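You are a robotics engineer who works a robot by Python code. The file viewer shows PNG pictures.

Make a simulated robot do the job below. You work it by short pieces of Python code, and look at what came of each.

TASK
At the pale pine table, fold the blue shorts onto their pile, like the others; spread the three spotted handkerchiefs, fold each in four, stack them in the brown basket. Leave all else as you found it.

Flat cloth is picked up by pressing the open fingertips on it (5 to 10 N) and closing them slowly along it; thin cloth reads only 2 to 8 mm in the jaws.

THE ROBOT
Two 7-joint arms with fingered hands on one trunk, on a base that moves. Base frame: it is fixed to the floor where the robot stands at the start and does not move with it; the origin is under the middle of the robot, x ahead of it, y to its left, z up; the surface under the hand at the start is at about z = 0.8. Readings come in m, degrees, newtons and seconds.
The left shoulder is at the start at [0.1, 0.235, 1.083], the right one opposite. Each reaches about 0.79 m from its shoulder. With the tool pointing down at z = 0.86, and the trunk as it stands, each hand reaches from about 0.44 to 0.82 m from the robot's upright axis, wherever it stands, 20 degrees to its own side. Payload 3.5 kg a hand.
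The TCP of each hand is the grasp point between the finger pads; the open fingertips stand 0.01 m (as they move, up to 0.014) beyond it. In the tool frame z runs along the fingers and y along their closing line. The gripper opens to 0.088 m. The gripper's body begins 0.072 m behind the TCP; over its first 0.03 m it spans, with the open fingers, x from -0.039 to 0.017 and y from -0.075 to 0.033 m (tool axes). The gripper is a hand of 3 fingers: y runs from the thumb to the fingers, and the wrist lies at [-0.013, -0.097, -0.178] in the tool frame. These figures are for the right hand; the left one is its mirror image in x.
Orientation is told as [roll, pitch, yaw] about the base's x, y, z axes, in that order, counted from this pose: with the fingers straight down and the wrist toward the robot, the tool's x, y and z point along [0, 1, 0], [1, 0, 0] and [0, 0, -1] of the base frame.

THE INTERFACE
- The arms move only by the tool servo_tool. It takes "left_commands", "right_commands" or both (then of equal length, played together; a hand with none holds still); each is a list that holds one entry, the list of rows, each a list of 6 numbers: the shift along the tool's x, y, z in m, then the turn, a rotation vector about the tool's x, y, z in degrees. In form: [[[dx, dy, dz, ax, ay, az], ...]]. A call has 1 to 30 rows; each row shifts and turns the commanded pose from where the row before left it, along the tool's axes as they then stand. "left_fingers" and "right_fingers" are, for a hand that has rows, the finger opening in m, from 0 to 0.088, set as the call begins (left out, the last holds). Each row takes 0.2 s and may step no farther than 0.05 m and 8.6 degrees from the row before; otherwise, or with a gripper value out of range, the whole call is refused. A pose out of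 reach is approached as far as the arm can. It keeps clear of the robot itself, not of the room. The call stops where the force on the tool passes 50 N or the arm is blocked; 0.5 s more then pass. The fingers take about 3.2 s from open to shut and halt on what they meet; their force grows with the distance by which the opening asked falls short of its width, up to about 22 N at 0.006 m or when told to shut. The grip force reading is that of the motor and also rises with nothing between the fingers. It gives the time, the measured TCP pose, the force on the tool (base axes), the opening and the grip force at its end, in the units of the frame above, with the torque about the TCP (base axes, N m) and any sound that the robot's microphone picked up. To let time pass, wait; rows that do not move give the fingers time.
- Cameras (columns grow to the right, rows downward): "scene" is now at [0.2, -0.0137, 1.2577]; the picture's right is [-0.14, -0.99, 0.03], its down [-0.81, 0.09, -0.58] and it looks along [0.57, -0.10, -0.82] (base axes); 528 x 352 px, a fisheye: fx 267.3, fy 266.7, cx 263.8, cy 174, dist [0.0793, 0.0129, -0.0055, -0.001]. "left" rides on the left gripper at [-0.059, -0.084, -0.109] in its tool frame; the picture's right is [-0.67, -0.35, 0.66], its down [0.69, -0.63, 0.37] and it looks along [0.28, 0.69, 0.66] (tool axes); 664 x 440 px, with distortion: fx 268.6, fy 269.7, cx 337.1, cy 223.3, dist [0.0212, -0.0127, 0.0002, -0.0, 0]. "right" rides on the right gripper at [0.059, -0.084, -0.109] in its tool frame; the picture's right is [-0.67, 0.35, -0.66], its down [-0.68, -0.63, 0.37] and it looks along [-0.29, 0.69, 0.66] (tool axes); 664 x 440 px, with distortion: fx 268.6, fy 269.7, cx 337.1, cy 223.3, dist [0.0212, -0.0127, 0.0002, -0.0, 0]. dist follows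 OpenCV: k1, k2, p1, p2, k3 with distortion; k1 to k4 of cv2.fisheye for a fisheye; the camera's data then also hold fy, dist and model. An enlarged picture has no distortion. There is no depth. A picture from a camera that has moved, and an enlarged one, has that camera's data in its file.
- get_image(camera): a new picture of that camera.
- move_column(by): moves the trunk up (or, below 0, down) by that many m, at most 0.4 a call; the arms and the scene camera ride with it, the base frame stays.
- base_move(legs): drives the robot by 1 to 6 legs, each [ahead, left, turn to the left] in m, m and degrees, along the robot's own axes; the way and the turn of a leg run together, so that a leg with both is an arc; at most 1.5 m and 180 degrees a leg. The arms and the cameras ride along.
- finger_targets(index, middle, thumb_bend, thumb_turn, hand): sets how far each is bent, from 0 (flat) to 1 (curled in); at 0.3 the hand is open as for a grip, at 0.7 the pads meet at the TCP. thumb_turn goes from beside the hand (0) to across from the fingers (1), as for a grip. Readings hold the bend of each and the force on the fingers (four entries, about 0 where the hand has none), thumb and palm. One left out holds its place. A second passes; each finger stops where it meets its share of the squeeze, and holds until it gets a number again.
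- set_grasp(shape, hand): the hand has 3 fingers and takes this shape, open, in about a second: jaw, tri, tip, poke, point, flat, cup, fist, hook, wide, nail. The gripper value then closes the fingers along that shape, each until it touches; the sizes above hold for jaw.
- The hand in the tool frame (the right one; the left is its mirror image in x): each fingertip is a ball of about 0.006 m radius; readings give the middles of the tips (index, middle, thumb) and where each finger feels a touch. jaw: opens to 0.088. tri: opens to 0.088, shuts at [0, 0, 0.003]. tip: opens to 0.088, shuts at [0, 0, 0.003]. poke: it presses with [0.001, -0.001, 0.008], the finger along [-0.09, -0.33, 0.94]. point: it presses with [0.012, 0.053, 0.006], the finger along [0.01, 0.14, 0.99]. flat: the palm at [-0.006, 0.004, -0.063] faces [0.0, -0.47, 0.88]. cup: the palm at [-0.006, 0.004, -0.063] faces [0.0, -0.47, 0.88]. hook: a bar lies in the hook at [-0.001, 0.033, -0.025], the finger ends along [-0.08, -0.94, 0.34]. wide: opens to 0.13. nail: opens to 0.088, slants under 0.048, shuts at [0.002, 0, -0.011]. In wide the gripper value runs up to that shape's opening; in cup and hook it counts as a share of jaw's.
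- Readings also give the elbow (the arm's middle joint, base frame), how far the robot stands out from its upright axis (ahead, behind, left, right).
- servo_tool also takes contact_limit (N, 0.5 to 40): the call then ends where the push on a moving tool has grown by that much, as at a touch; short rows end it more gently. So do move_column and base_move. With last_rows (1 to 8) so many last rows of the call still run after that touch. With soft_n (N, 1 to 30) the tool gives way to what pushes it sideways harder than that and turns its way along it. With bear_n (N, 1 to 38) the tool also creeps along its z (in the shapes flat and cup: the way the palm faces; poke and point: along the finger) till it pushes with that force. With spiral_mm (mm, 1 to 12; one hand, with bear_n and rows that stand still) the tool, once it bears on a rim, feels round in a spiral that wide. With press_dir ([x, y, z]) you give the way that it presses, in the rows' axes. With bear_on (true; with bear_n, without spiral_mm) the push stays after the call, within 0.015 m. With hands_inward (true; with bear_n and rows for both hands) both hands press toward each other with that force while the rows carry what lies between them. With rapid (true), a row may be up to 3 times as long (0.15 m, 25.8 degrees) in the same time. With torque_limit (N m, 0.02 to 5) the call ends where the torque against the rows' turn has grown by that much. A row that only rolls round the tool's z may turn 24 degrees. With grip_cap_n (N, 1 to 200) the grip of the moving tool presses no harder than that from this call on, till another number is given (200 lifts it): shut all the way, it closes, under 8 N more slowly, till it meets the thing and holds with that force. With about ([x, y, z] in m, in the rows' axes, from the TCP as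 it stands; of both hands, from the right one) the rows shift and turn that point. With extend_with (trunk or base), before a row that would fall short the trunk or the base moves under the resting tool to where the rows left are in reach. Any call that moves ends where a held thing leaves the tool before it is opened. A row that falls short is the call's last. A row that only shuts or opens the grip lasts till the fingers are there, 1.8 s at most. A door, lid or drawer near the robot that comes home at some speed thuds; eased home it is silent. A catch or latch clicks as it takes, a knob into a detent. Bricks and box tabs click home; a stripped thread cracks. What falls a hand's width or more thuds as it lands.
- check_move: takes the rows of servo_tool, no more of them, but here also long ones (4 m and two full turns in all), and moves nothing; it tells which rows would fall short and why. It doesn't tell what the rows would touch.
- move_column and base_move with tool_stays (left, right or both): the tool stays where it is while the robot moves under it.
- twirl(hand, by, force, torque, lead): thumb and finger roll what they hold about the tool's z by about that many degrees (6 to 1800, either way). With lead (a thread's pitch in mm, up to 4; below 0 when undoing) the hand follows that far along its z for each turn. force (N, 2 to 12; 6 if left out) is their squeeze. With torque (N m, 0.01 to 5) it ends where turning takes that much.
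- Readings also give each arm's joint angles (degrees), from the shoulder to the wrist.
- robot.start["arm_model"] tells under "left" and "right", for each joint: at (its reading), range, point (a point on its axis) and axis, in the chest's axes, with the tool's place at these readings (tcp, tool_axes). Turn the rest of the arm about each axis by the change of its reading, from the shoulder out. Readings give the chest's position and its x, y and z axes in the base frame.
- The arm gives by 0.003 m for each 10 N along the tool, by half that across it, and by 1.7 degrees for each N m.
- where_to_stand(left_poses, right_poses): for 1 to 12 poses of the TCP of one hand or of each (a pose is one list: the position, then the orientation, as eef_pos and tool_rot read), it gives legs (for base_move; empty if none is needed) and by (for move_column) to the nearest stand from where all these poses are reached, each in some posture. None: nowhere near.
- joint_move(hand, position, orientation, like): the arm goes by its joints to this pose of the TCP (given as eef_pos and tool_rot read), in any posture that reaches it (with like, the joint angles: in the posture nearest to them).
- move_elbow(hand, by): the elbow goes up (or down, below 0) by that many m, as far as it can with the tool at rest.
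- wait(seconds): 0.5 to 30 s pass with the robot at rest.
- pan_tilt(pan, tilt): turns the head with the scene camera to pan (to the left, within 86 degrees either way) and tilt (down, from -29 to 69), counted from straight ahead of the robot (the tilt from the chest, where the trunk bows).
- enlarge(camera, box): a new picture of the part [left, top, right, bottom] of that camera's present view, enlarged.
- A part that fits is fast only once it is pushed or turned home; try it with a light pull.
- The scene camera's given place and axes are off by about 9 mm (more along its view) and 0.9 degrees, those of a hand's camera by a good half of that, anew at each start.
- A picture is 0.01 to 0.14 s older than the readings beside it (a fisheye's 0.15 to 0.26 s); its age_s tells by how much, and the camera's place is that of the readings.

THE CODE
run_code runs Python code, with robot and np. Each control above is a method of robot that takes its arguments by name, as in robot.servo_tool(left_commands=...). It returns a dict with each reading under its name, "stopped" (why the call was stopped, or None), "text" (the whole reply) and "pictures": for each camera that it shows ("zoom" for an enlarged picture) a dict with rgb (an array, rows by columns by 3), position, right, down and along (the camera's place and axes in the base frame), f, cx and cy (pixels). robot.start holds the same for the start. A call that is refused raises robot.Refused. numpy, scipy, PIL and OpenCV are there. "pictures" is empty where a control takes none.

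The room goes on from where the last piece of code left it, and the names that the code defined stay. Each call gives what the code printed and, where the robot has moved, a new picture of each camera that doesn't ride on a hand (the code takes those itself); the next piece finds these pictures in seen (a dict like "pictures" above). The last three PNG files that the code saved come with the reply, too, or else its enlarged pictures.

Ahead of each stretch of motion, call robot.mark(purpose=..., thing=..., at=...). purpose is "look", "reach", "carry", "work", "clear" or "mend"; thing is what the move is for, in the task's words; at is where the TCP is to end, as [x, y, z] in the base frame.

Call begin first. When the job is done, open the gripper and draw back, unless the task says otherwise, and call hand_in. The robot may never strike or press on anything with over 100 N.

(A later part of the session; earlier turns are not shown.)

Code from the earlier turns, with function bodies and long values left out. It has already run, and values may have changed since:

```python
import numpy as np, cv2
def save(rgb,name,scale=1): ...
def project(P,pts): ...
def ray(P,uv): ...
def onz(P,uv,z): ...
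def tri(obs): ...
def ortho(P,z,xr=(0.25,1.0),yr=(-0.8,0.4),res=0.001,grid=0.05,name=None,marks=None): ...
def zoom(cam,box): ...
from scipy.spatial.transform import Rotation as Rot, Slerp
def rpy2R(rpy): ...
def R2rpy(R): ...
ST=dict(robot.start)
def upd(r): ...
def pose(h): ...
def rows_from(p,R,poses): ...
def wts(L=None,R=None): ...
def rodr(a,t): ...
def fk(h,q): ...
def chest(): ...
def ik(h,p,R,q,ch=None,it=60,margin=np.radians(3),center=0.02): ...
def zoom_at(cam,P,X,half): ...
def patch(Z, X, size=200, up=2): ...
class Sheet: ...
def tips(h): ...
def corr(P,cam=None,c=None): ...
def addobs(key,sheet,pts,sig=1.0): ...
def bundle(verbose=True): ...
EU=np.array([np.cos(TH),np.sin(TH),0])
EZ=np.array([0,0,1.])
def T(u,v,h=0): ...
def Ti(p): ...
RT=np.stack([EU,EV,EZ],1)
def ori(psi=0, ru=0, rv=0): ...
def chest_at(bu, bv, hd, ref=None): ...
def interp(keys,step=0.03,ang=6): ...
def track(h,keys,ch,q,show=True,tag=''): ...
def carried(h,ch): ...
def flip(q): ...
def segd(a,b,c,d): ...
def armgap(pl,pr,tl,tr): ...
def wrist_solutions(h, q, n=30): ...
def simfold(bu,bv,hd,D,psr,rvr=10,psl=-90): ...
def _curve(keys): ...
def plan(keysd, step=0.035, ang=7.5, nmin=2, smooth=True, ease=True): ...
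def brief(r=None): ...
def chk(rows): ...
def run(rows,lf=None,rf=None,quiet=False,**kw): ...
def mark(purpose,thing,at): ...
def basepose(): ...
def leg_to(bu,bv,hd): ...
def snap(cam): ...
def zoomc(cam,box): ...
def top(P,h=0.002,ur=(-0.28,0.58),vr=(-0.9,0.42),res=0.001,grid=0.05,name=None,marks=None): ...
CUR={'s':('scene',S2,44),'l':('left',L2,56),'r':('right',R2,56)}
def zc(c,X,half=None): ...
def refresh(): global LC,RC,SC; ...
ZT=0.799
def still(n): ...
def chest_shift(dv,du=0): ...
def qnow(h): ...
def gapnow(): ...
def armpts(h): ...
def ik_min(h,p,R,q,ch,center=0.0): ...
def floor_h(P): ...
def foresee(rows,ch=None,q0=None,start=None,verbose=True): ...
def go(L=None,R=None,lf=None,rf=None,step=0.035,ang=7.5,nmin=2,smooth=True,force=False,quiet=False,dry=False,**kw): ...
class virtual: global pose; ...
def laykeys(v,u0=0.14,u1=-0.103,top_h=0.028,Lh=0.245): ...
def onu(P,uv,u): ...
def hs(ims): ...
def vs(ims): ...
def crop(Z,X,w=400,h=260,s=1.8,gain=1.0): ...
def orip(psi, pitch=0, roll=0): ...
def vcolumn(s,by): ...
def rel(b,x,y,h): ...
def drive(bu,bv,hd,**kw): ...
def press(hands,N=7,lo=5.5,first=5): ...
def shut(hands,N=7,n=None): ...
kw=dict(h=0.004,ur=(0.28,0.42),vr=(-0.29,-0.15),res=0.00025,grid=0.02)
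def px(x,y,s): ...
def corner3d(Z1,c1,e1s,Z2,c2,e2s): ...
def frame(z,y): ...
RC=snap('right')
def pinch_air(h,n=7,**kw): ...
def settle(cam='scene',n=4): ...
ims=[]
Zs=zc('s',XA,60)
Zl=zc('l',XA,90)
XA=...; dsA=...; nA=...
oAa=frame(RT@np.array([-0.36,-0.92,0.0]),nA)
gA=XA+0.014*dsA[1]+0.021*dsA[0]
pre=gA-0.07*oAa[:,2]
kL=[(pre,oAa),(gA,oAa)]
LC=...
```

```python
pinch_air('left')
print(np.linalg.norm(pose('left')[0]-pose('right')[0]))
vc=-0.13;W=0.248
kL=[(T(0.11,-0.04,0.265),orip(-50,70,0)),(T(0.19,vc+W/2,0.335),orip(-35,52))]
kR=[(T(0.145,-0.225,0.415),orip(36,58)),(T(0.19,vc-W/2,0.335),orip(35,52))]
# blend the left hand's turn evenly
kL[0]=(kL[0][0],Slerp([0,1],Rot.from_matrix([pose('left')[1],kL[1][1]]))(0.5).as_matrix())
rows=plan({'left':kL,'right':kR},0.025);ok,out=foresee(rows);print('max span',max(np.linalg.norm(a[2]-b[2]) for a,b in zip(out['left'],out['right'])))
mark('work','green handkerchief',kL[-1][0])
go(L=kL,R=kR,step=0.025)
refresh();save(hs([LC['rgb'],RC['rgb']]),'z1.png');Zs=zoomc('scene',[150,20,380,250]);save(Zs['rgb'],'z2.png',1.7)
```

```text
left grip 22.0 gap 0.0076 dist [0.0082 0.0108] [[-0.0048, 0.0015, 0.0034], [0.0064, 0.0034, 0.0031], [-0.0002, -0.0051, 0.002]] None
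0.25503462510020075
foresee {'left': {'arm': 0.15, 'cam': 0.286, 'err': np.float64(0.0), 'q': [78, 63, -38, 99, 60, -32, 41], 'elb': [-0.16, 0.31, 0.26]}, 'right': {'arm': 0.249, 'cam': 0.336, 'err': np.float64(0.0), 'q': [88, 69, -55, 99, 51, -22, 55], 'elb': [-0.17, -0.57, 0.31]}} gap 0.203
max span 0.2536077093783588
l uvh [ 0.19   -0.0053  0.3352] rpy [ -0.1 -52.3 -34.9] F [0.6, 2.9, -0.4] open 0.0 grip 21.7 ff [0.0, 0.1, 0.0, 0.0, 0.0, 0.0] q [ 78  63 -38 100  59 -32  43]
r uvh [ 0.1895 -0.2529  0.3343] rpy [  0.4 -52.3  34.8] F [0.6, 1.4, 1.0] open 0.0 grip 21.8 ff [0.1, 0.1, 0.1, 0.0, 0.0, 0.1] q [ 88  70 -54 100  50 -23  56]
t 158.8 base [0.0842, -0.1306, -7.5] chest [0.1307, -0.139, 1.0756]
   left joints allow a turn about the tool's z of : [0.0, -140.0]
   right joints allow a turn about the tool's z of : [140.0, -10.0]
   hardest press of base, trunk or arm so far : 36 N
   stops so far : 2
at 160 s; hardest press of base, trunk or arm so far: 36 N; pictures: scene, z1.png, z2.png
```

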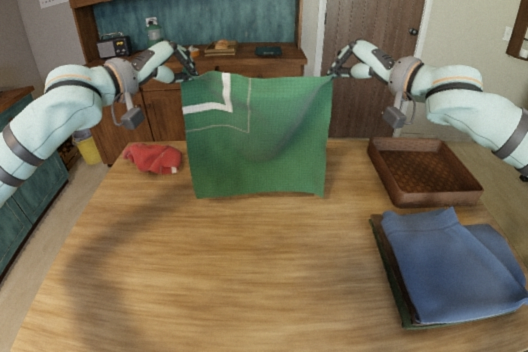

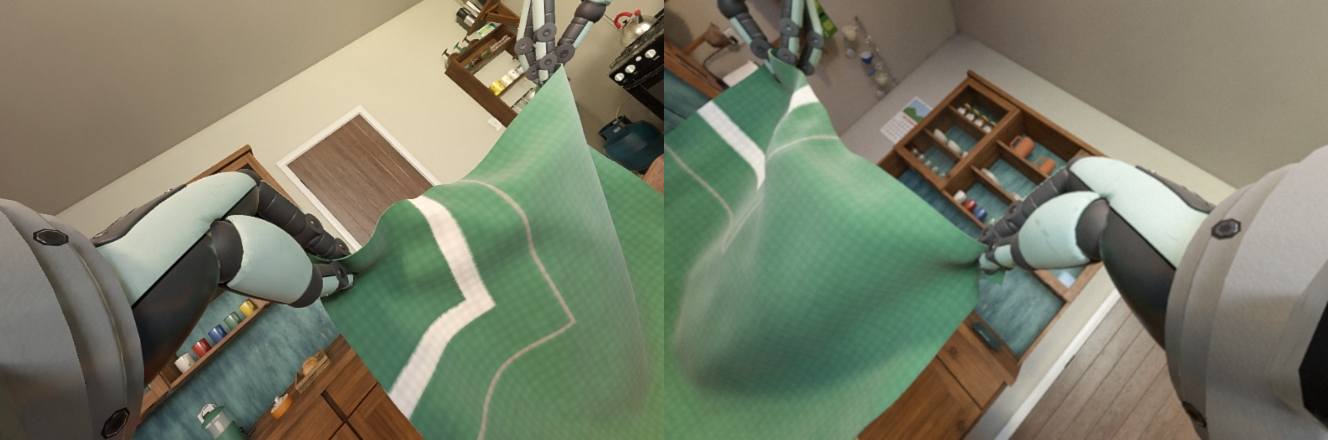

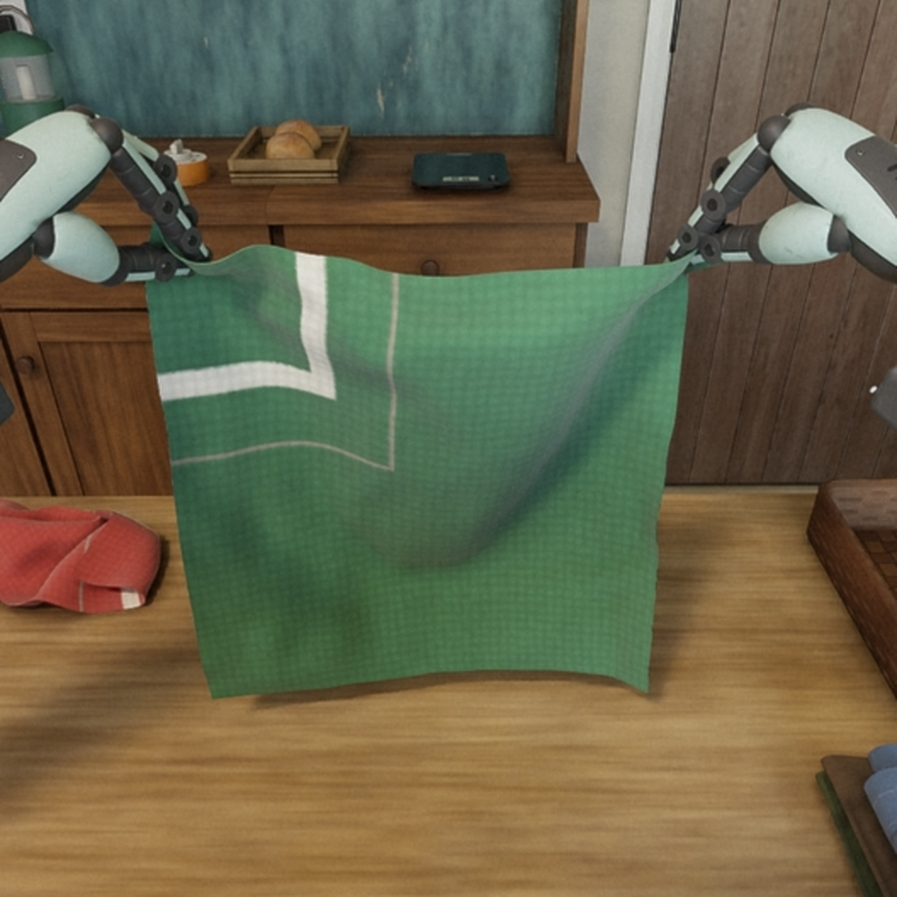

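```python
for u in(0.18,0.2,0.22): print(onu(Zs,px(213,697,1.7),u),onu(Zs,px(648,692,1.7),u))
W=0.262
def pair(path,W,psi=35,vc=-0.13):
    return [(T(u,vc+W/2,h),orip(-psi,pt)) for u,h,pt in path],[(T(u,vc-W/2,h),orip(psi,pt)) for u,h,pt in path]
kL,kR=pair([(0.215,0.315,50),(0.19,0.275,48),(0.10,0.20,42),(0.0,0.105,35),(-0.065,0.035,30),(-0.078,0.02,28)],W)
go(L=kL,R=kR,dry=True)
```

```text
[0.18   0.0278 0.0472] [ 0.18   -0.2662  0.0502]
[0.2    0.035  0.0276] [ 0.2    -0.2724  0.0308]
[0.22   0.0422 0.0081] [ 0.22   -0.2786  0.0114]
foresee {'left': {'arm': 0.098, 'cam': 0.077, 'err': np.float64(0.011), 'q': [1, 1, 0, 141, 59, -84, -3], 'elb': [-0.44, 0.12, -0.03]}, 'right': {'arm': 0.099, 'cam': 0.077, 'err': np.float64(0.009), 'q': [1, 2, 0, 141, 59, -84, -2], 'elb': [-0.44, -0.38, -0.03]}} gap 0.215
17 rows: every row is in reach
at 160 s; hardest press of base, trunk or arm so far: 36 N; pictures: scene
```

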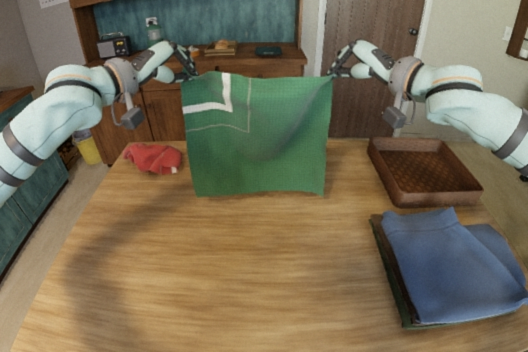

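```python
def pair2(path,W,vc=-0.13):
    return [(T(u,vc+W/2,h),orip(-psi,pt)) for u,h,psi,pt in path],[(T(u,vc-W/2,h),orip(psi,pt)) for u,h,psi,pt in path]
for name,path in {'a':[(0.245,0.315,35,42),(0.22,0.275,35,34),(0.13,0.20,35,25),(0.03,0.105,35,18),(-0.035,0.035,35,15),(-0.048,0.018,35,15)],
 'b':[(0.245,0.315,40,45),(0.22,0.275,45,40),(0.13,0.20,50,32),(0.03,0.105,50,27),(-0.035,0.035,50,25),(-0.048,0.018,50,25)],
 'c':[(0.245,0.315,30,42),(0.22,0.275,25,34),(0.13,0.20,20,25),(0.03,0.105,20,18),(-0.035,0.035,20,15),(-0.048,0.018,20,15)]}.items():
    V=virtual();print(name);V.go(*pair2(path,W),step=0.025)
    V.go(L=[(T(0.1,-0.01,0.05),ori(0))],R=[(T(0.1,-0.25,0.05),ori(0))])
```

```text
a
foresee {'left': {'arm': 0.165, 'cam': 0.102, 'err': np.float64(0.0), 'q': [52, 72, -59, 140, 38, -60, 78], 'elb': [-0.24, 0.36, 0.2]}, 'right': {'arm': 0.105, 'cam': 0.102, 'err': np.float64(0.0), 'q': [74, 77, -85, 140, 27, -53, 93], 'elb': [-0.21, -0.61, 0.27]}} gap 0.213
foresee {'left': {'arm': 0.168, 'cam': 0.105, 'err': np.float64(0.0), 'q': [77, 51, -61, 105, 73, -96, 100], 'elb': [-0.13, 0.26, 0.22]}, 'right': {'arm': 0.108, 'cam': 0.105, 'err': np.float64(0.0), 'q': [95, 55, -85, 105, 74, -79, 104], 'elb': [-0.12, -0.51, 0.3]}} gap 0.078
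b
foresee {'left': {'arm': 0.138, 'cam': 0.081, 'err': np.float64(0.0), 'q': [35, 73, -44, 134, 40, -31, 43], 'elb': [-0.29, 0.38, 0.18]}, 'right': {'arm': 0.078, 'cam': 0.081, 'err': np.float64(0.0), 'q': [48, 79, -60, 134, 23, -25, 61], 'elb': [-0.27, -0.64, 0.22]}} gap 0.213
foresee {'left': {'arm': 0.141, 'cam': 0.084, 'err': np.float64(0.0), 'q': [69, 45, -49, 105, 71, -104, 96], 'elb': [-0.14, 0.25, 0.17]}, 'right': {'arm': 0.081, 'cam': 0.084, 'err': np.float64(0.0), 'q': [80, 52, -64, 105, 73, -92, 100], 'elb': [-0.13, -0.52, 0.23]}} gap 0.078
c
foresee {'left': {'arm': 0.084, 'cam': 0.102, 'err': np.float64(0.0), 'q': [23, 35, -25, 141, 43, -98, 62], 'elb': [-0.32, 0.27, 0.02]}, 'right': {'arm': 0.09, 'cam': 0.102, 'err': np.float64(0.001), 'q': [27, 44, -30, 141, 43, -94, 70], 'elb': [-0.3, -0.55, 0.05]}} gap 0.182
foresee {'left': {'arm': 0.031, 'cam': 0.106, 'err': np.float64(0.0), 'q': [53, 21, -19, 104, 58, -125, 79], 'elb': [-0.17, 0.16, 0.07]}, 'right': {'arm': 0.028, 'cam': 0.106, 'err': np.float64(0.0), 'q': [57, 29, -27, 104, 63, -119, 85], 'elb': [-0.16, -0.46, 0.09]}} gap 0.078
at 160 s; hardest press of base, trunk or arm so far: 36 N; pictures: none, as the robot has not moved
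```

```python
LAY=[(0.245,0.315,35,42),(0.22,0.275,35,34),(0.13,0.20,35,25),(0.03,0.105,35,18),(-0.035,0.035,35,15),(-0.048,0.018,35,15)]
kL,kR=pair2(LAY,W)
mark('work','green handkerchief',kR[-1][0])
go(L=kL,R=kR,step=0.022)
refresh();save(hs([LC['rgb'],RC['rgb']]),'z1.png');Zs=zoomc('scene',[150,120,380,350]);save(Zs['rgb'],'z2.png',1.5)
top(Zs,ur=(-0.12,0.34),vr=(-0.36,0.1),res=0.0006,name='o.png')
```

```text
l uvh [-0.0492  0.0016  0.0181] rpy [  0.1 -14.6 -35. ] F [3.1, 2.3, 1.3] open 0.0 grip 22.3 ff [0.0, 0.0, 0.0, 0.0, 0.0, 0.0] q [ 52  73 -59 140  38 -60  77]
r uvh [-0.0498 -0.2599  0.0193] rpy [  0.1 -14.7  35. ] F [1.0, 0.5, 3.8] open 0.0 grip 21.9 ff [0.1, 0.0, 0.1, 0.0, 0.0, 0.0] q [ 76  77 -86 140  27 -54  94]
t 166.2 base [0.0842, -0.1306, -7.5] chest [0.129, -0.1387, 1.0767]
   left joints allow a turn about the tool's z of : [30.0, -70.0]
   right joints allow a turn about the tool's z of : [60.0, -300.0]
   hardest press of base, trunk or arm so far : 36 N
   stops so far : 2
at 166 s; hardest press of base, trunk or arm so far: 36 N; pictures: scene, z1.png, z2.png, o.png
```

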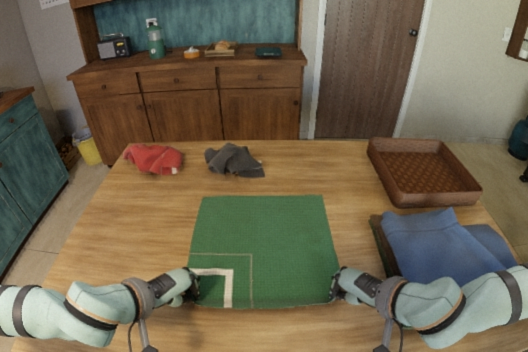

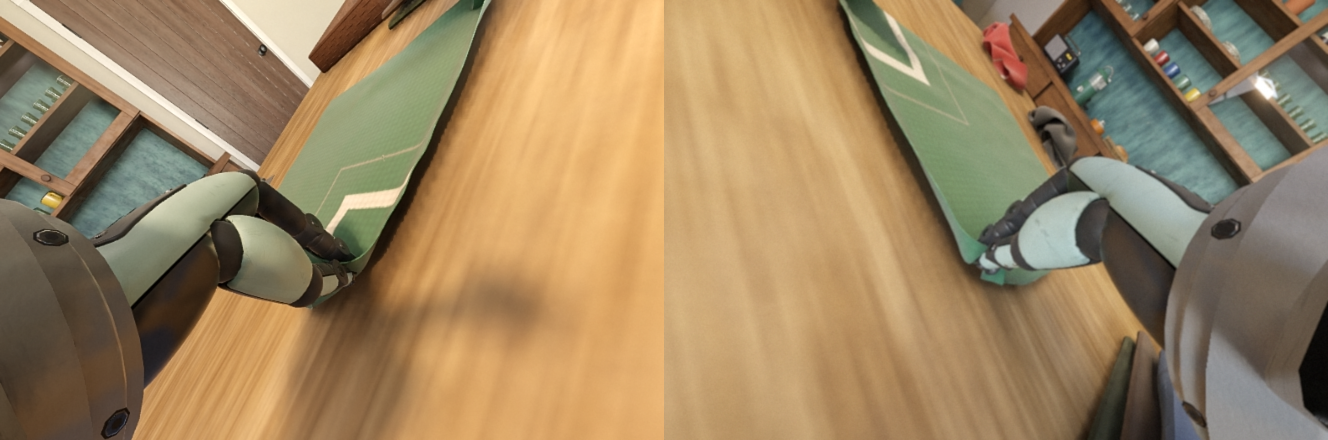

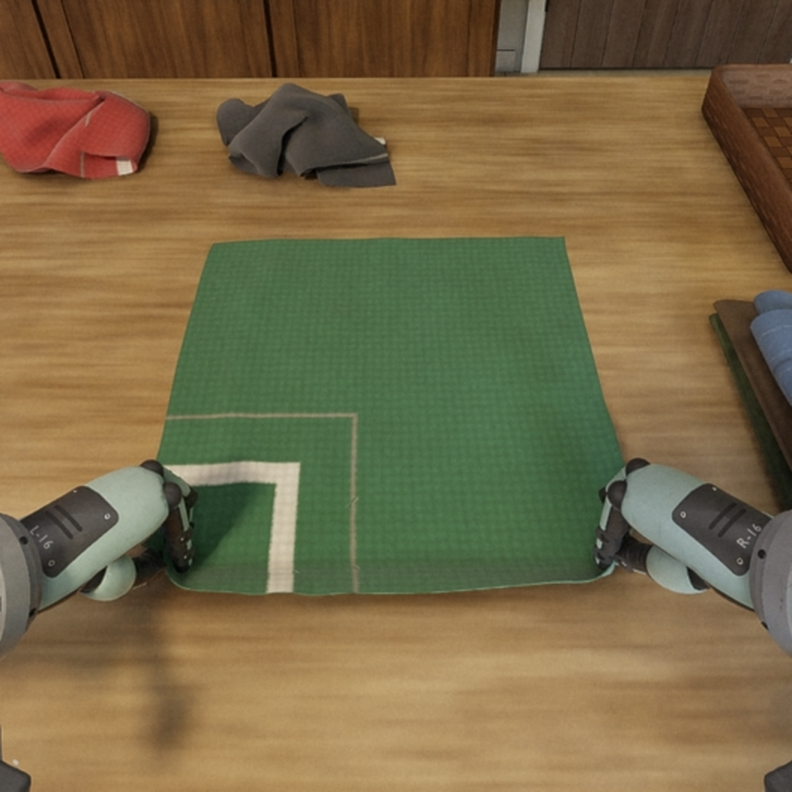

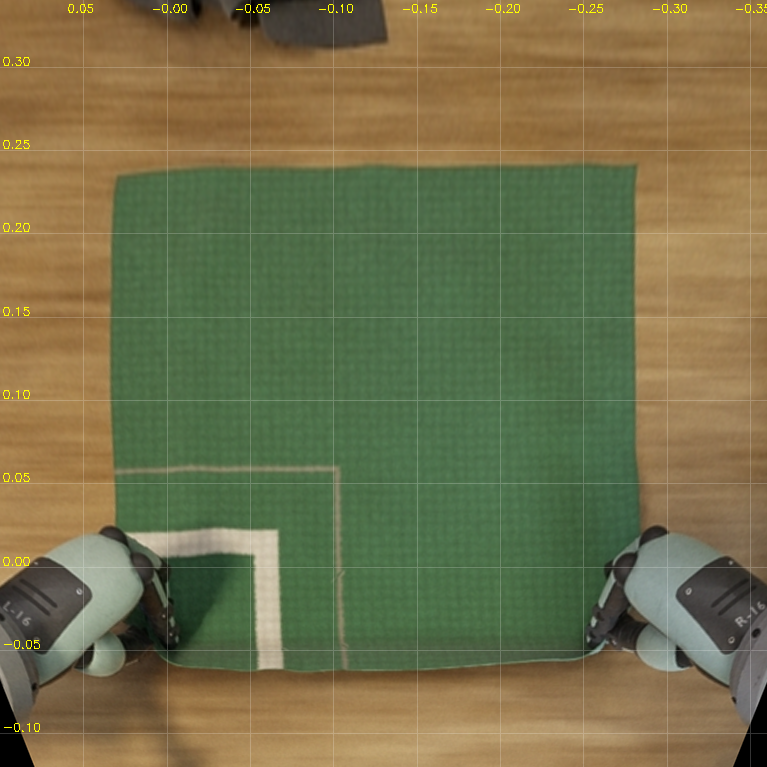

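```python
def release_corners(open_=0.04):
    pl,Rl=pose('left');pr,Rr=pose('right')
    ol=-Rl[:,1].copy();ol[2]=0;ol/=np.linalg.norm(ol);o_r=-Rr[:,1].copy();o_r[2]=0;o_r/=np.linalg.norm(o_r)
    go(L=[(pl+0.008*ol+0.004*EZ,Rl)],R=[(pr+0.008*o_r+0.004*EZ,Rr)],lf=open_,rf=open_,nmin=5,quiet=True)
    return (pl+0.016*ol+0.045*EZ,Rl),(pr+0.016*o_r+0.045*EZ,Rr)
mark('clear','green handkerchief',T(0.04,-0.26,0.09))
a,b=release_corners(0.04)
go(L=[a,(T(0.06,0.012,0.10),orip(-10,4))],R=[b,(T(0.06,-0.262,0.10),orip(10,4))],step=0.03)
refresh();save(hs([LC['rgb'],RC['rgb']]),'z1.png');Zs=zoomc('scene',[150,120,380,350])
top(Zs,ur=(-0.12,0.34),vr=(-0.36,0.1),res=0.0006,name='o.png')
kw=dict(ur=(-0.1,0.27),vr=(-0.31,0.06),res=0.0006)
save(hs([top(LC,**kw),top(RC,**kw)]),'o2.png')
```

```text
foresee {'left': {'arm': 0.001, 'cam': 0.111, 'err': np.float64(0.011), 'q': [48, 7, -1, 118, 61, -141, 63], 'elb': [-0.2, 0.11, 0.04]}, 'right': {'arm': 0.002, 'cam': 0.112, 'err': np.float64(0.011), 'q': [49, 7, -3, 117, 61, -140, 64], 'elb': [-0.2, -0.37, 0.04]}} gap 0.146
11 rows: left hand would fall short: row 3 (row 3: joint 4 at its end (1 is at the shoulder); short by 0.004 m and 0.0 degrees; another posture of the arm reaches the last pose; with extend_with the robot looks for a place from which the rows are in reach)
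Traceback (most recent call last):
  File "code68", line 9, in <module>
    go(L=[a,(T(0.06,0.012,0.10),orip(-10,4))],R=[b,(T(0.06,-0.262,0.10),orip(10,4))],step=0.03)
    ~~^^^^^^^^^^^^^^^^^^^^^^^^^^^^^^^^^^^^^^^^^^^^^^^^^^^^^^^^^^^^^^^^^^^^^^^^^^^^^^^^^^^^^^^^^
  File "code31", line 47, in go
    if not(ok and ok2) and not force: raise RuntimeError('not run: reach or clearance')
                                      ^^^^^^^^^^^^^^^^^^^^^^^^^^^^^^^^^^^^^^^^^^^^^^^^^
RuntimeError: not run: reach or clearance
at 169 s; hardest press of base, trunk or arm so far: 36 N; pictures: scene
```

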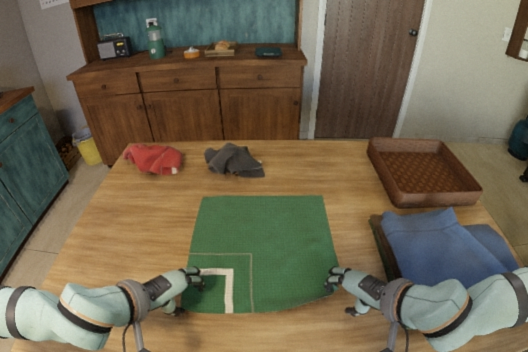

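```python
pl,Rl=pose('left');pr,Rr=pose('right')
kL=[(pl+0.04*EZ+0.004*EU,orip(-37,6)),(T(0.06,0.012,0.10),orip(-14,0))];kR=[(pr+0.04*EZ+0.004*EU,orip(37,6)),(T(0.06,-0.262,0.10),orip(14,0))]
if go(L=kL,R=kR,step=0.03,dry=True):
    go(L=kL,R=kR,step=0.03)
    refresh();save(hs([LC['rgb'],RC['rgb']]),'z1.png');Zs=zoomc('scene',[150,120,380,350])
    top(Zs,ur=(-0.12,0.34),vr=(-0.36,0.1),res=0.0006,name='o.png')
    kw=dict(ur=(-0.1,0.27),vr=(-0.31,0.06),res=0.0006)
    save(hs([top(LC,**kw),top(RC,**kw)]),'o2.png')
```

```text
foresee {'left': {'arm': 0.176, 'cam': 0.112, 'err': np.float64(0.0), 'q': [76, 62, -54, 116, 82, -91, 84], 'elb': [-0.16, 0.3, 0.25]}, 'right': {'arm': 0.117, 'cam': 0.113, 'err': np.float64(0.002), 'q': [87, 64, -68, 116, 81, -82, 87], 'elb': [-0.15, -0.56, 0.29]}} gap 0.156
10 rows: every row is in reach
l uvh [0.0597 0.0118 0.1008] rpy [ -0.2   0.1 -14. ] F [0.8, 2.6, -0.3] open 0.04 grip 0.0 ff [0.0, 0.0, 0.0, 0.0, 0.0, 0.0] q [ 83  65 -63 118  82 -84  86]
r uvh [ 0.0603 -0.2619  0.1007] rpy [ 0.2 -0.1 14.2] F [-2.1, 0.7, -0.5] open 0.0407 grip 0.1 ff [0.1, 0.1, 0.1, 0.0, 0.0, 0.0] q [104  67 -89 117  80 -68  90]
t 170.9 base [0.0842, -0.1306, -7.5] chest [0.1303, -0.1388, 1.0761]
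   left joints allow a turn about the tool's z of : [130.0, -110.0]
   right joints allow a turn about the tool's z of : [110.0, -130.0]
   hardest press of base, trunk or arm so far : 36 N
   stops so far : 2
at 171 s; hardest press of base, trunk or arm so far: 36 N; pictures: scene, z1.png, o.png, o2.png
```

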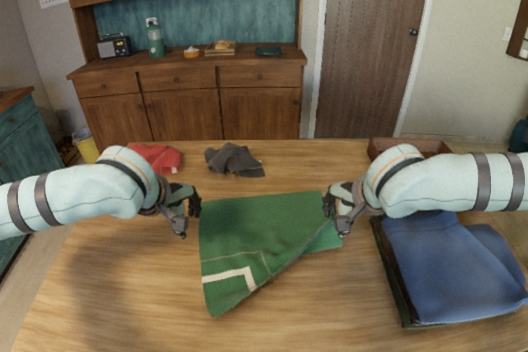

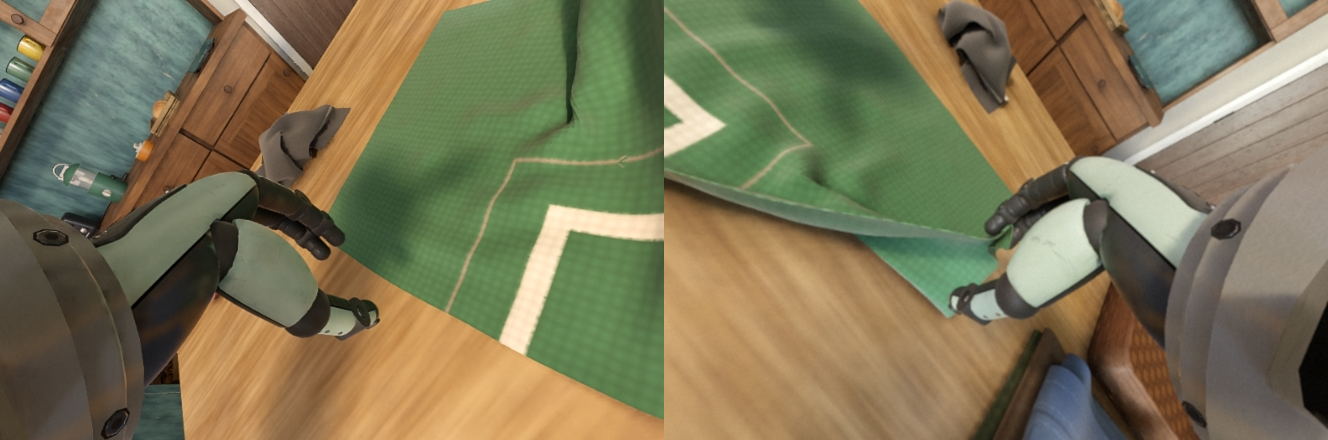

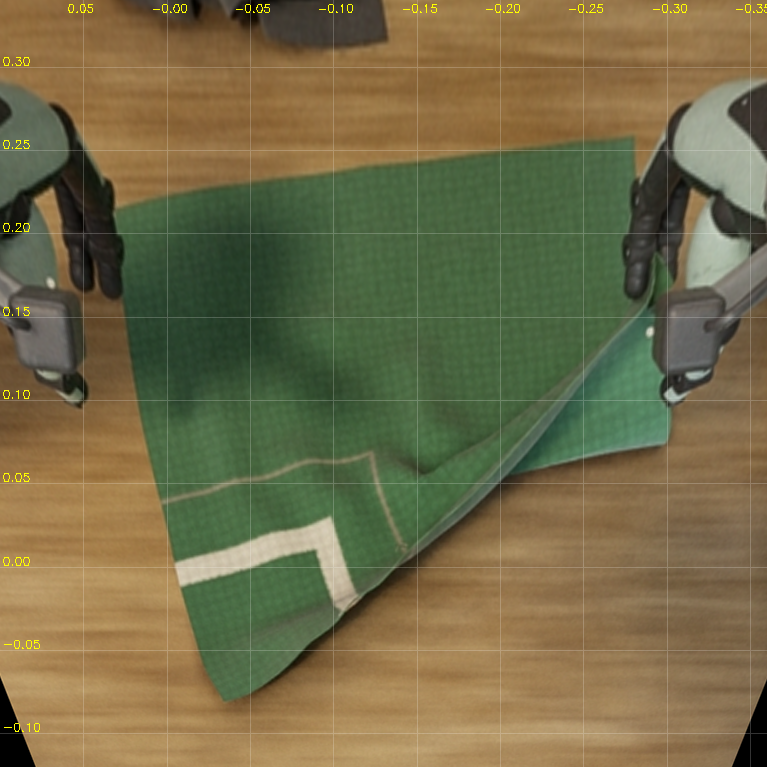

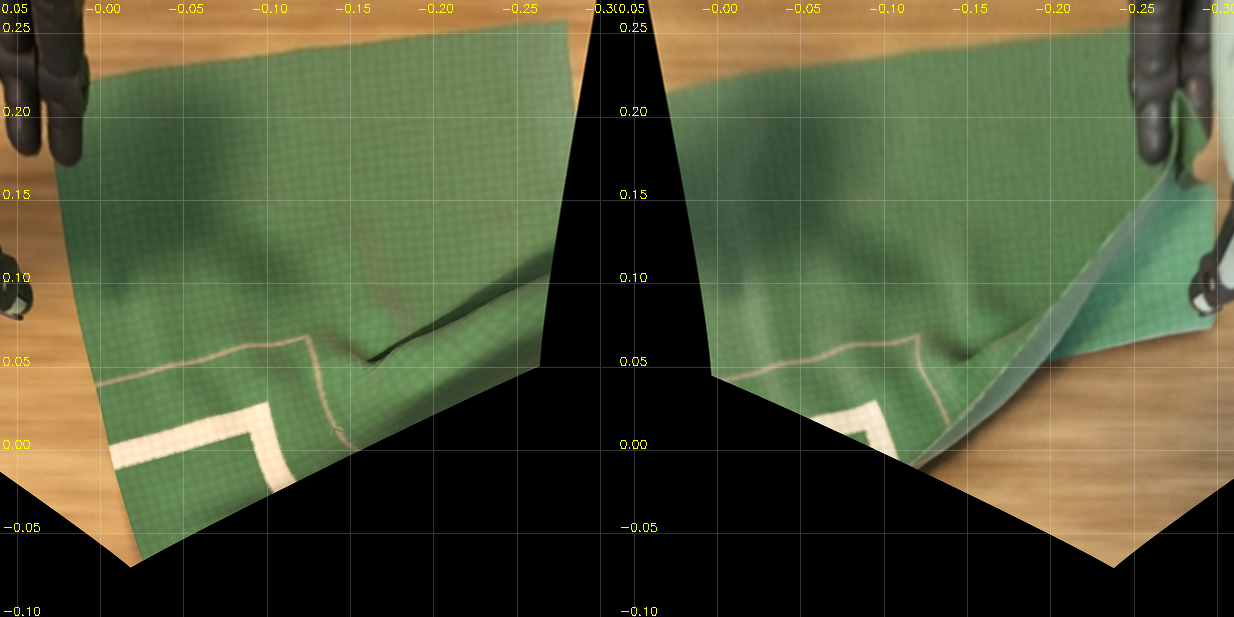

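```python
X=tips('right')[:2].mean(0)
save(hs([zc('r',X,55)['rgb'],zc('s',X,44)['rgb']]),'z1.png',1.2)
save(zc('s',T(-0.07,-0.03,0),44)['rgb'],'z2.png')
print(ST['right_bend'],ST['right_fingertips'],Ti(X))
```

```text
[0.52, 0.51, 0.52, 1.0] [[0.0042, 0.026, 0.0037], [-0.0086, 0.0261, 0.0033], [0.0002, -0.0265, 0.0028]] [ 0.0861 -0.2577  0.0972]
at 171 s; hardest press of base, trunk or arm so far: 36 N; pictures: z1.png, z2.png
```

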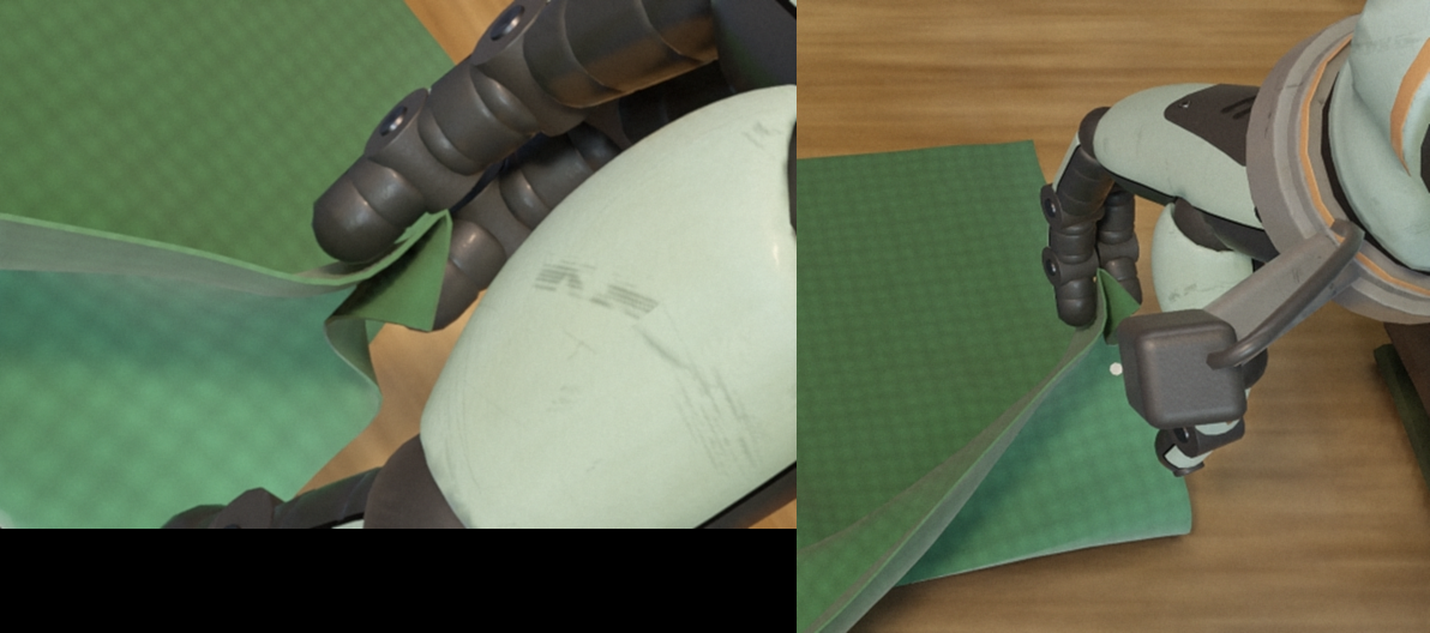

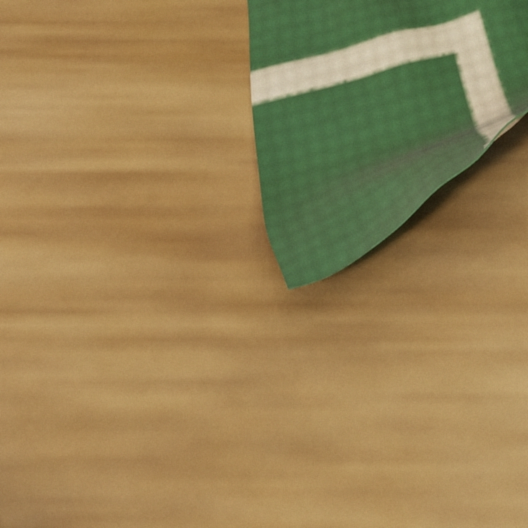

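```python
oo=orip(55,0);tg=T(-0.06,-0.305,0.024)-0.026*oo[:,1]
kR=[(T(-0.02,-0.30,0.075),orip(42,0)),(tg,oo)]
if go(R=kR,step=0.02,dry=True):
    mark('mend','green handkerchief',tg);go(R=kR,step=0.02,quiet=True)
    r=upd(robot.finger_targets(hand='right',index=0.36,middle=0.56));brief(r);print(ST['right_fingertips'],ST['right_bend'])
    refresh();X=tips('right')[:2].mean(0);save(hs([RC['rgb'],zc('r',X,70)['rgb']]),'z1.png');Zs=zoomc('scene',[150,120,380,350])
    top(Zs,ur=(-0.12,0.34),vr=(-0.38,0.08),res=0.0006,name='o.png')
```

```text
foresee {'left': {'arm': 0.275, 'cam': 0.21, 'err': np.float64(0.0), 'q': [83, 65, -63, 117, 82, -84, 86], 'elb': [-0.16, 0.31, 0.28]}, 'right': {'arm': 0.142, 'cam': 0.073, 'err': np.float64(0.0), 'q': [87, 90, -94, 135, 77, -33, 27], 'elb': [-0.26, -0.63, 0.33]}} gap 0.159
14 rows: every row is in reach
l uvh [0.0595 0.0113 0.1005] rpy [ -0.2   0.1 -14. ] F [0.6, 2.5, -0.4] open 0.04 grip 0.0 ff [0.0, 0.0, 0.0, 0.1, 0.0, 0.1] q [ 83  65 -63 118  82 -84  86]
r uvh [-0.0754 -0.3268  0.0235] rpy [-0.1 -0.1 54.9] F [-0.8, 0.4, 0.9] open 0.0559 grip 0.1 ff [0.1, 0.0, 0.0, 0.1, 0.0, 0.0] q [ 87  91 -94 135  76 -33  28]
t 175.4 base [0.0842, -0.1306, -7.5] chest [0.1296, -0.1392, 1.0764]
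   left_mean force : [0.62, 2.45, -0.38]
   right_mean force : [-0.77, 0.41, 0.82]
   hardest press of base, trunk or arm so far : 36 N
   stops so far : 2
[[0.0046, 0.0432, 0.0029], [-0.0089, 0.0208, 0.0027], [0.0002, -0.0265, 0.0028]] [0.36, 0.56, 0.51, 1.0]
at 175 s; hardest press of base, trunk or arm so far: 36 N; pictures: scene, z1.png, o.png
```

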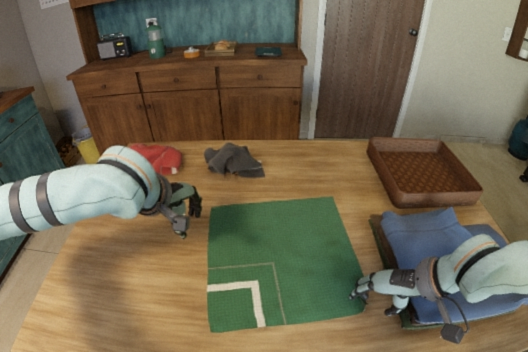

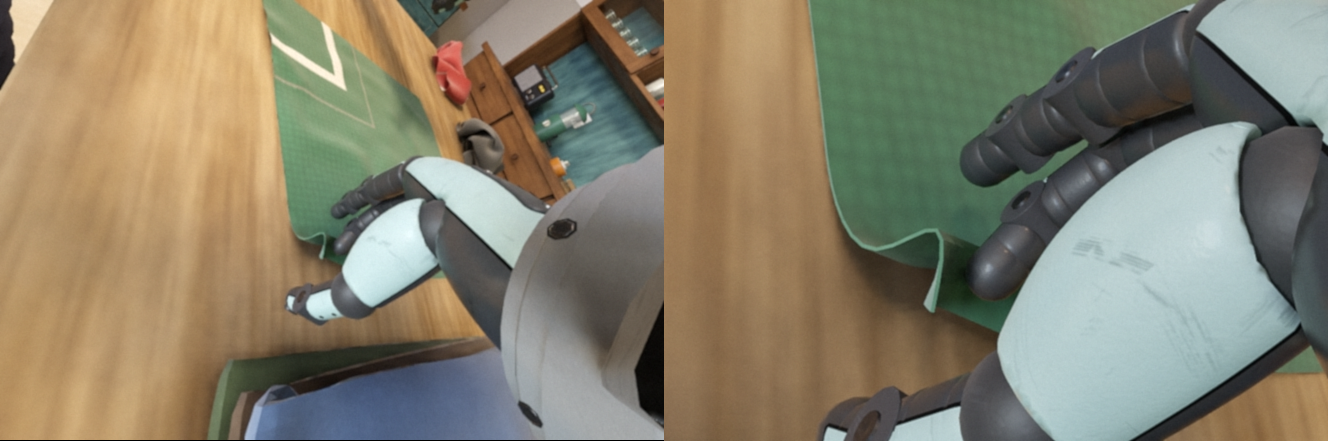

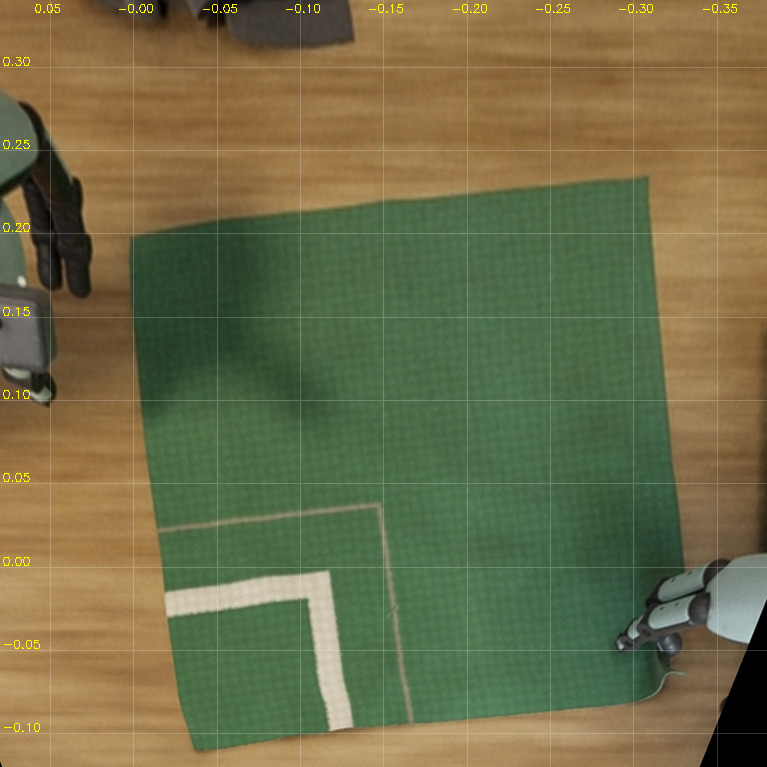

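```python
pr,Rr=pose('right')
gL=T(0.047,-0.039,0.0);gR=T(0.075,-0.300,0.0)
mark('reach','green handkerchief',gR+0.012*EZ)
kL=[(T(0.058,0.0,0.095),orip(-9,0)),(T(0.052,-0.02,0.08),orip(0,1)),(gL+0.06*EZ,orip(7,1))]
kR=[(pr+0.045*EZ,orip(52,0)),(T(0.02,-0.31,0.085),orip(26,1)),(gR+0.06*EZ,orip(7,1))]
go(L=kL,R=kR,lf=0.04,rf=0.04,step=0.03)
refresh();save(hs([LC['rgb'],RC['rgb']]),'z1.png');Zs=zoomc('scene',[150,120,380,350])
top(Zs,ur=(-0.14,0.32),vr=(-0.38,0.08),res=0.0006,name='o.png',marks=[Ti(gL),Ti(gR)])
save(zc('s',T(-0.07,-0.33,0),44)['rgb'],'z2.png')
```

```text
l uvh [ 0.0477 -0.039   0.06  ] rpy [ 0.1 -1.1  6.8] F [-1.3, 1.6, 0.3] open 0.04 grip 0.0 ff [0.0, 0.1, 0.0, 0.0, 0.0, 0.1] q [  87   50  -73  116   79 -107  127]
r uvh [ 0.0744 -0.3002  0.0594] rpy [ 0.1 -0.7  6.8] F [-0.8, 0.6, 0.9] open 0.0389 grip 0.0 ff [0.1, 0.1, 0.0, 0.0, 0.0, 0.1] q [ 97  68 -90 115  71 -68  96]
t 178.2 base [0.0842, -0.1306, -7.5] chest [0.1298, -0.1393, 1.0776]
   left joints allow a turn about the tool's z of : [170.0, -30.0]
   right joints allow a turn about the tool's z of : [100.0, -140.0]
   hardest press of base, trunk or arm so far : 36 N
   stops so far : 2
at 178 s; hardest press of base, trunk or arm so far: 36 N; pictures: scene, z1.png, o.png, z2.png
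```

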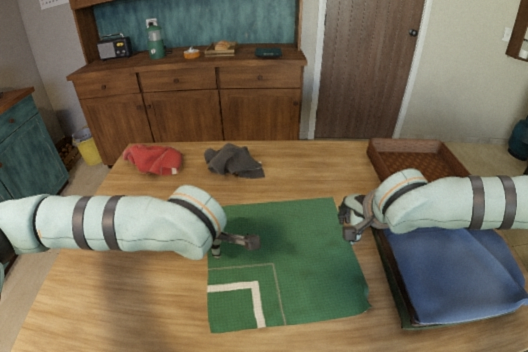

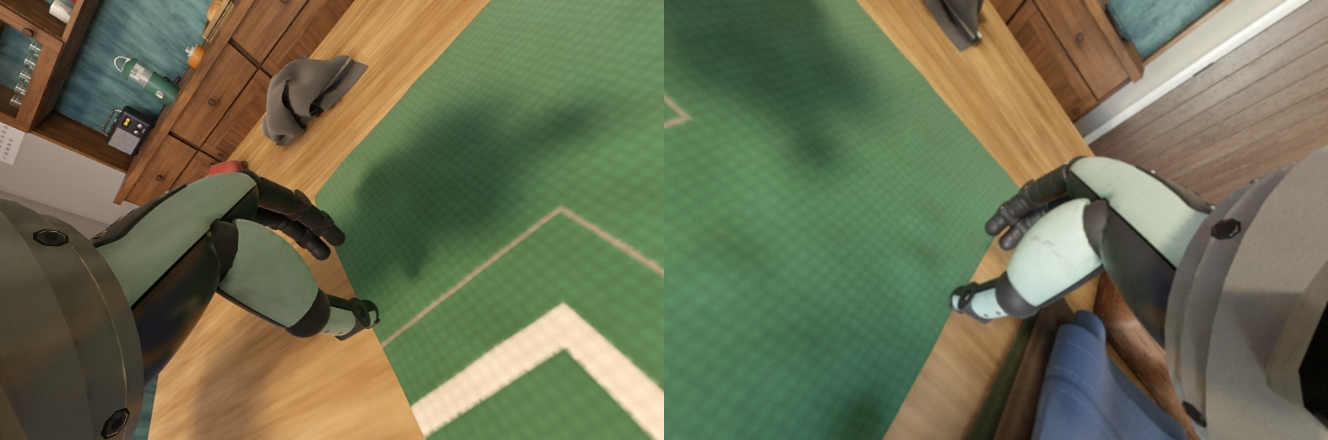

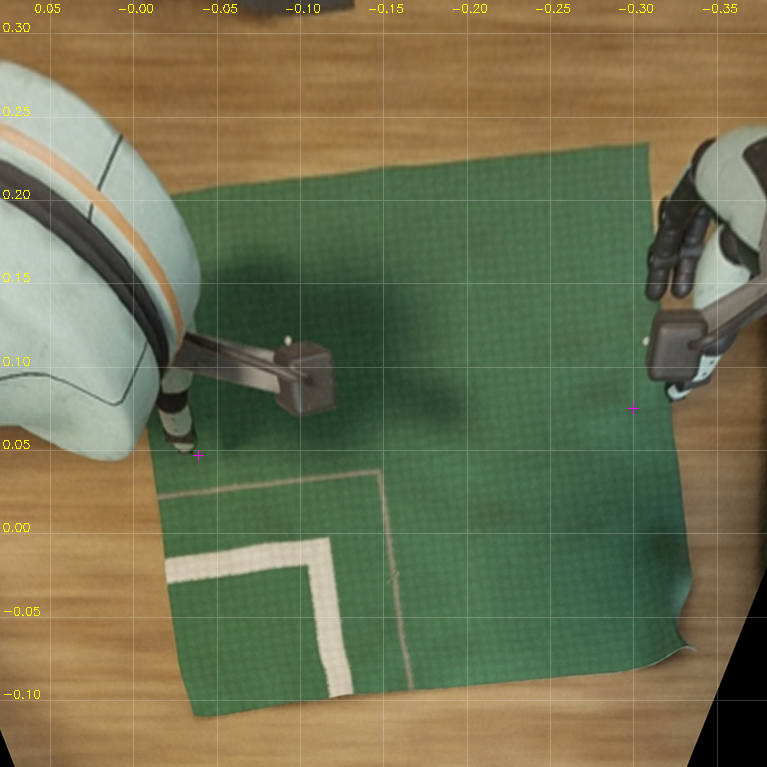

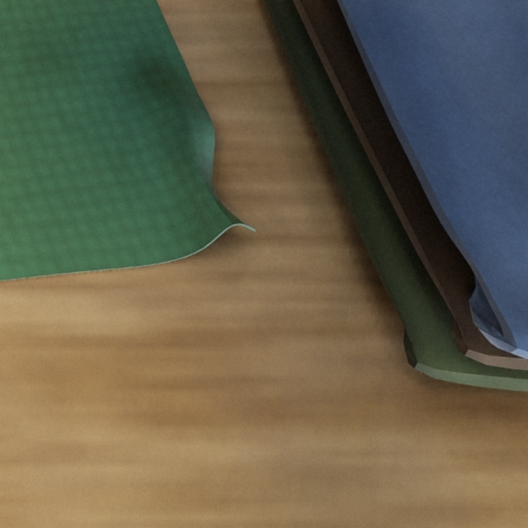

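```python
pS=Ti(onz(LC,(562,207),ZT+0.002))[0];print('stripe corner by left cam',pS,'by scene (0.038,-0.148)',Ti(onz(RC,(691-664,119),ZT+0.002))[0])
print('far edge',Ti(onz(LC,[(345,160),(440,58)],ZT+0.002)),Ti(onz(RC,[(900-664,50),(1000-664,165)],ZT+0.002)))
print('sides',Ti(onz(LC,[(385,350),(420,425)],ZT+0.002)),Ti(onz(RC,[(940-664,335),(895-664,425)],ZT+0.002)))
```

```text
stripe corner by left cam [ 0.0372 -0.1482  0.002 ] by scene (0.038,-0.148) [ 0.0391 -0.1486  0.002 ]
far edge [[ 0.2069 -0.0508  0.002 ]
 [ 0.2183 -0.1796  0.002 ]] [[ 0.2159 -0.1239  0.002 ]
 [ 0.2299 -0.2678  0.002 ]]
sides [[ 0.018  -0.0158  0.002 ]
 [-0.0247 -0.0203  0.002 ]] [[ 0.0514 -0.3236  0.002 ]
 [ 0.0015 -0.3315  0.002 ]]
at 178 s; hardest press of base, trunk or arm so far: 36 N; pictures: none, as the robot has not moved
```

```python
def shut(hands,N=7,n=None,cap=9):
    n=n or int(np.ceil(max(ST[h+'_opening'] for h in hands)/0.0055))+2
    r=run({h:still(n) for h in hands},lf=0.0 if 'left' in hands else None,rf=0.0 if 'right' in hands else None,bear_n=N,grip_cap_n=cap,quiet=True)
    for h in hands:
        t=np.array(ST[h+'_fingertips']);print(h,'grip',ST[h+'_grip_force'],'F',ST[h+'_ft_force'],'tip gap %.4f'%(t[:2,1].mean()-t[2,1]),np.linalg.norm(t[:2]-t[2],axis=1),t.tolist(),r['stopped'])
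go(L=[(gL+0.0135*EZ,orip(7,1))],R=[(gR+0.0135*EZ,orip(7,1))],step=0.018,quiet=True)
press(['left','right'],N=7);shut(['left','right'])
refresh();save(hs([zc('l',pose('left')[0],100)['rgb'],zc('r',pose('right')[0],100)['rgb']]),'z1.png');Zs=zoomc('scene',[150,120,380,350])
top(Zs,ur=(-0.14,0.32),vr=(-0.38,0.08),res=0.0006,name='o.png')
```

```text
pressed [('left', 9.0, 0.0114), ('right', 6.6, 0.0117)]
left grip 8.8 F [0.1, -2.5, 8.9] tip gap 0.0112 [0.0122 0.0132] [[-0.0031, 0.0007, 0.0026], [0.0079, -0.0002, 0.0042], [0.0001, -0.0109, 0.0046]] None
right grip 8.9 F [-1.0, -0.5, 4.6] tip gap 0.0114 [0.0128 0.0149] [[0.0059, 0.0005, 0.0029], [-0.0094, 0.0001, 0.0042], [0.0004, -0.0111, 0.0028]] None
at 186 s; hardest press of base, trunk or arm so far: 36 N; pictures: scene, z1.png, o.png
```

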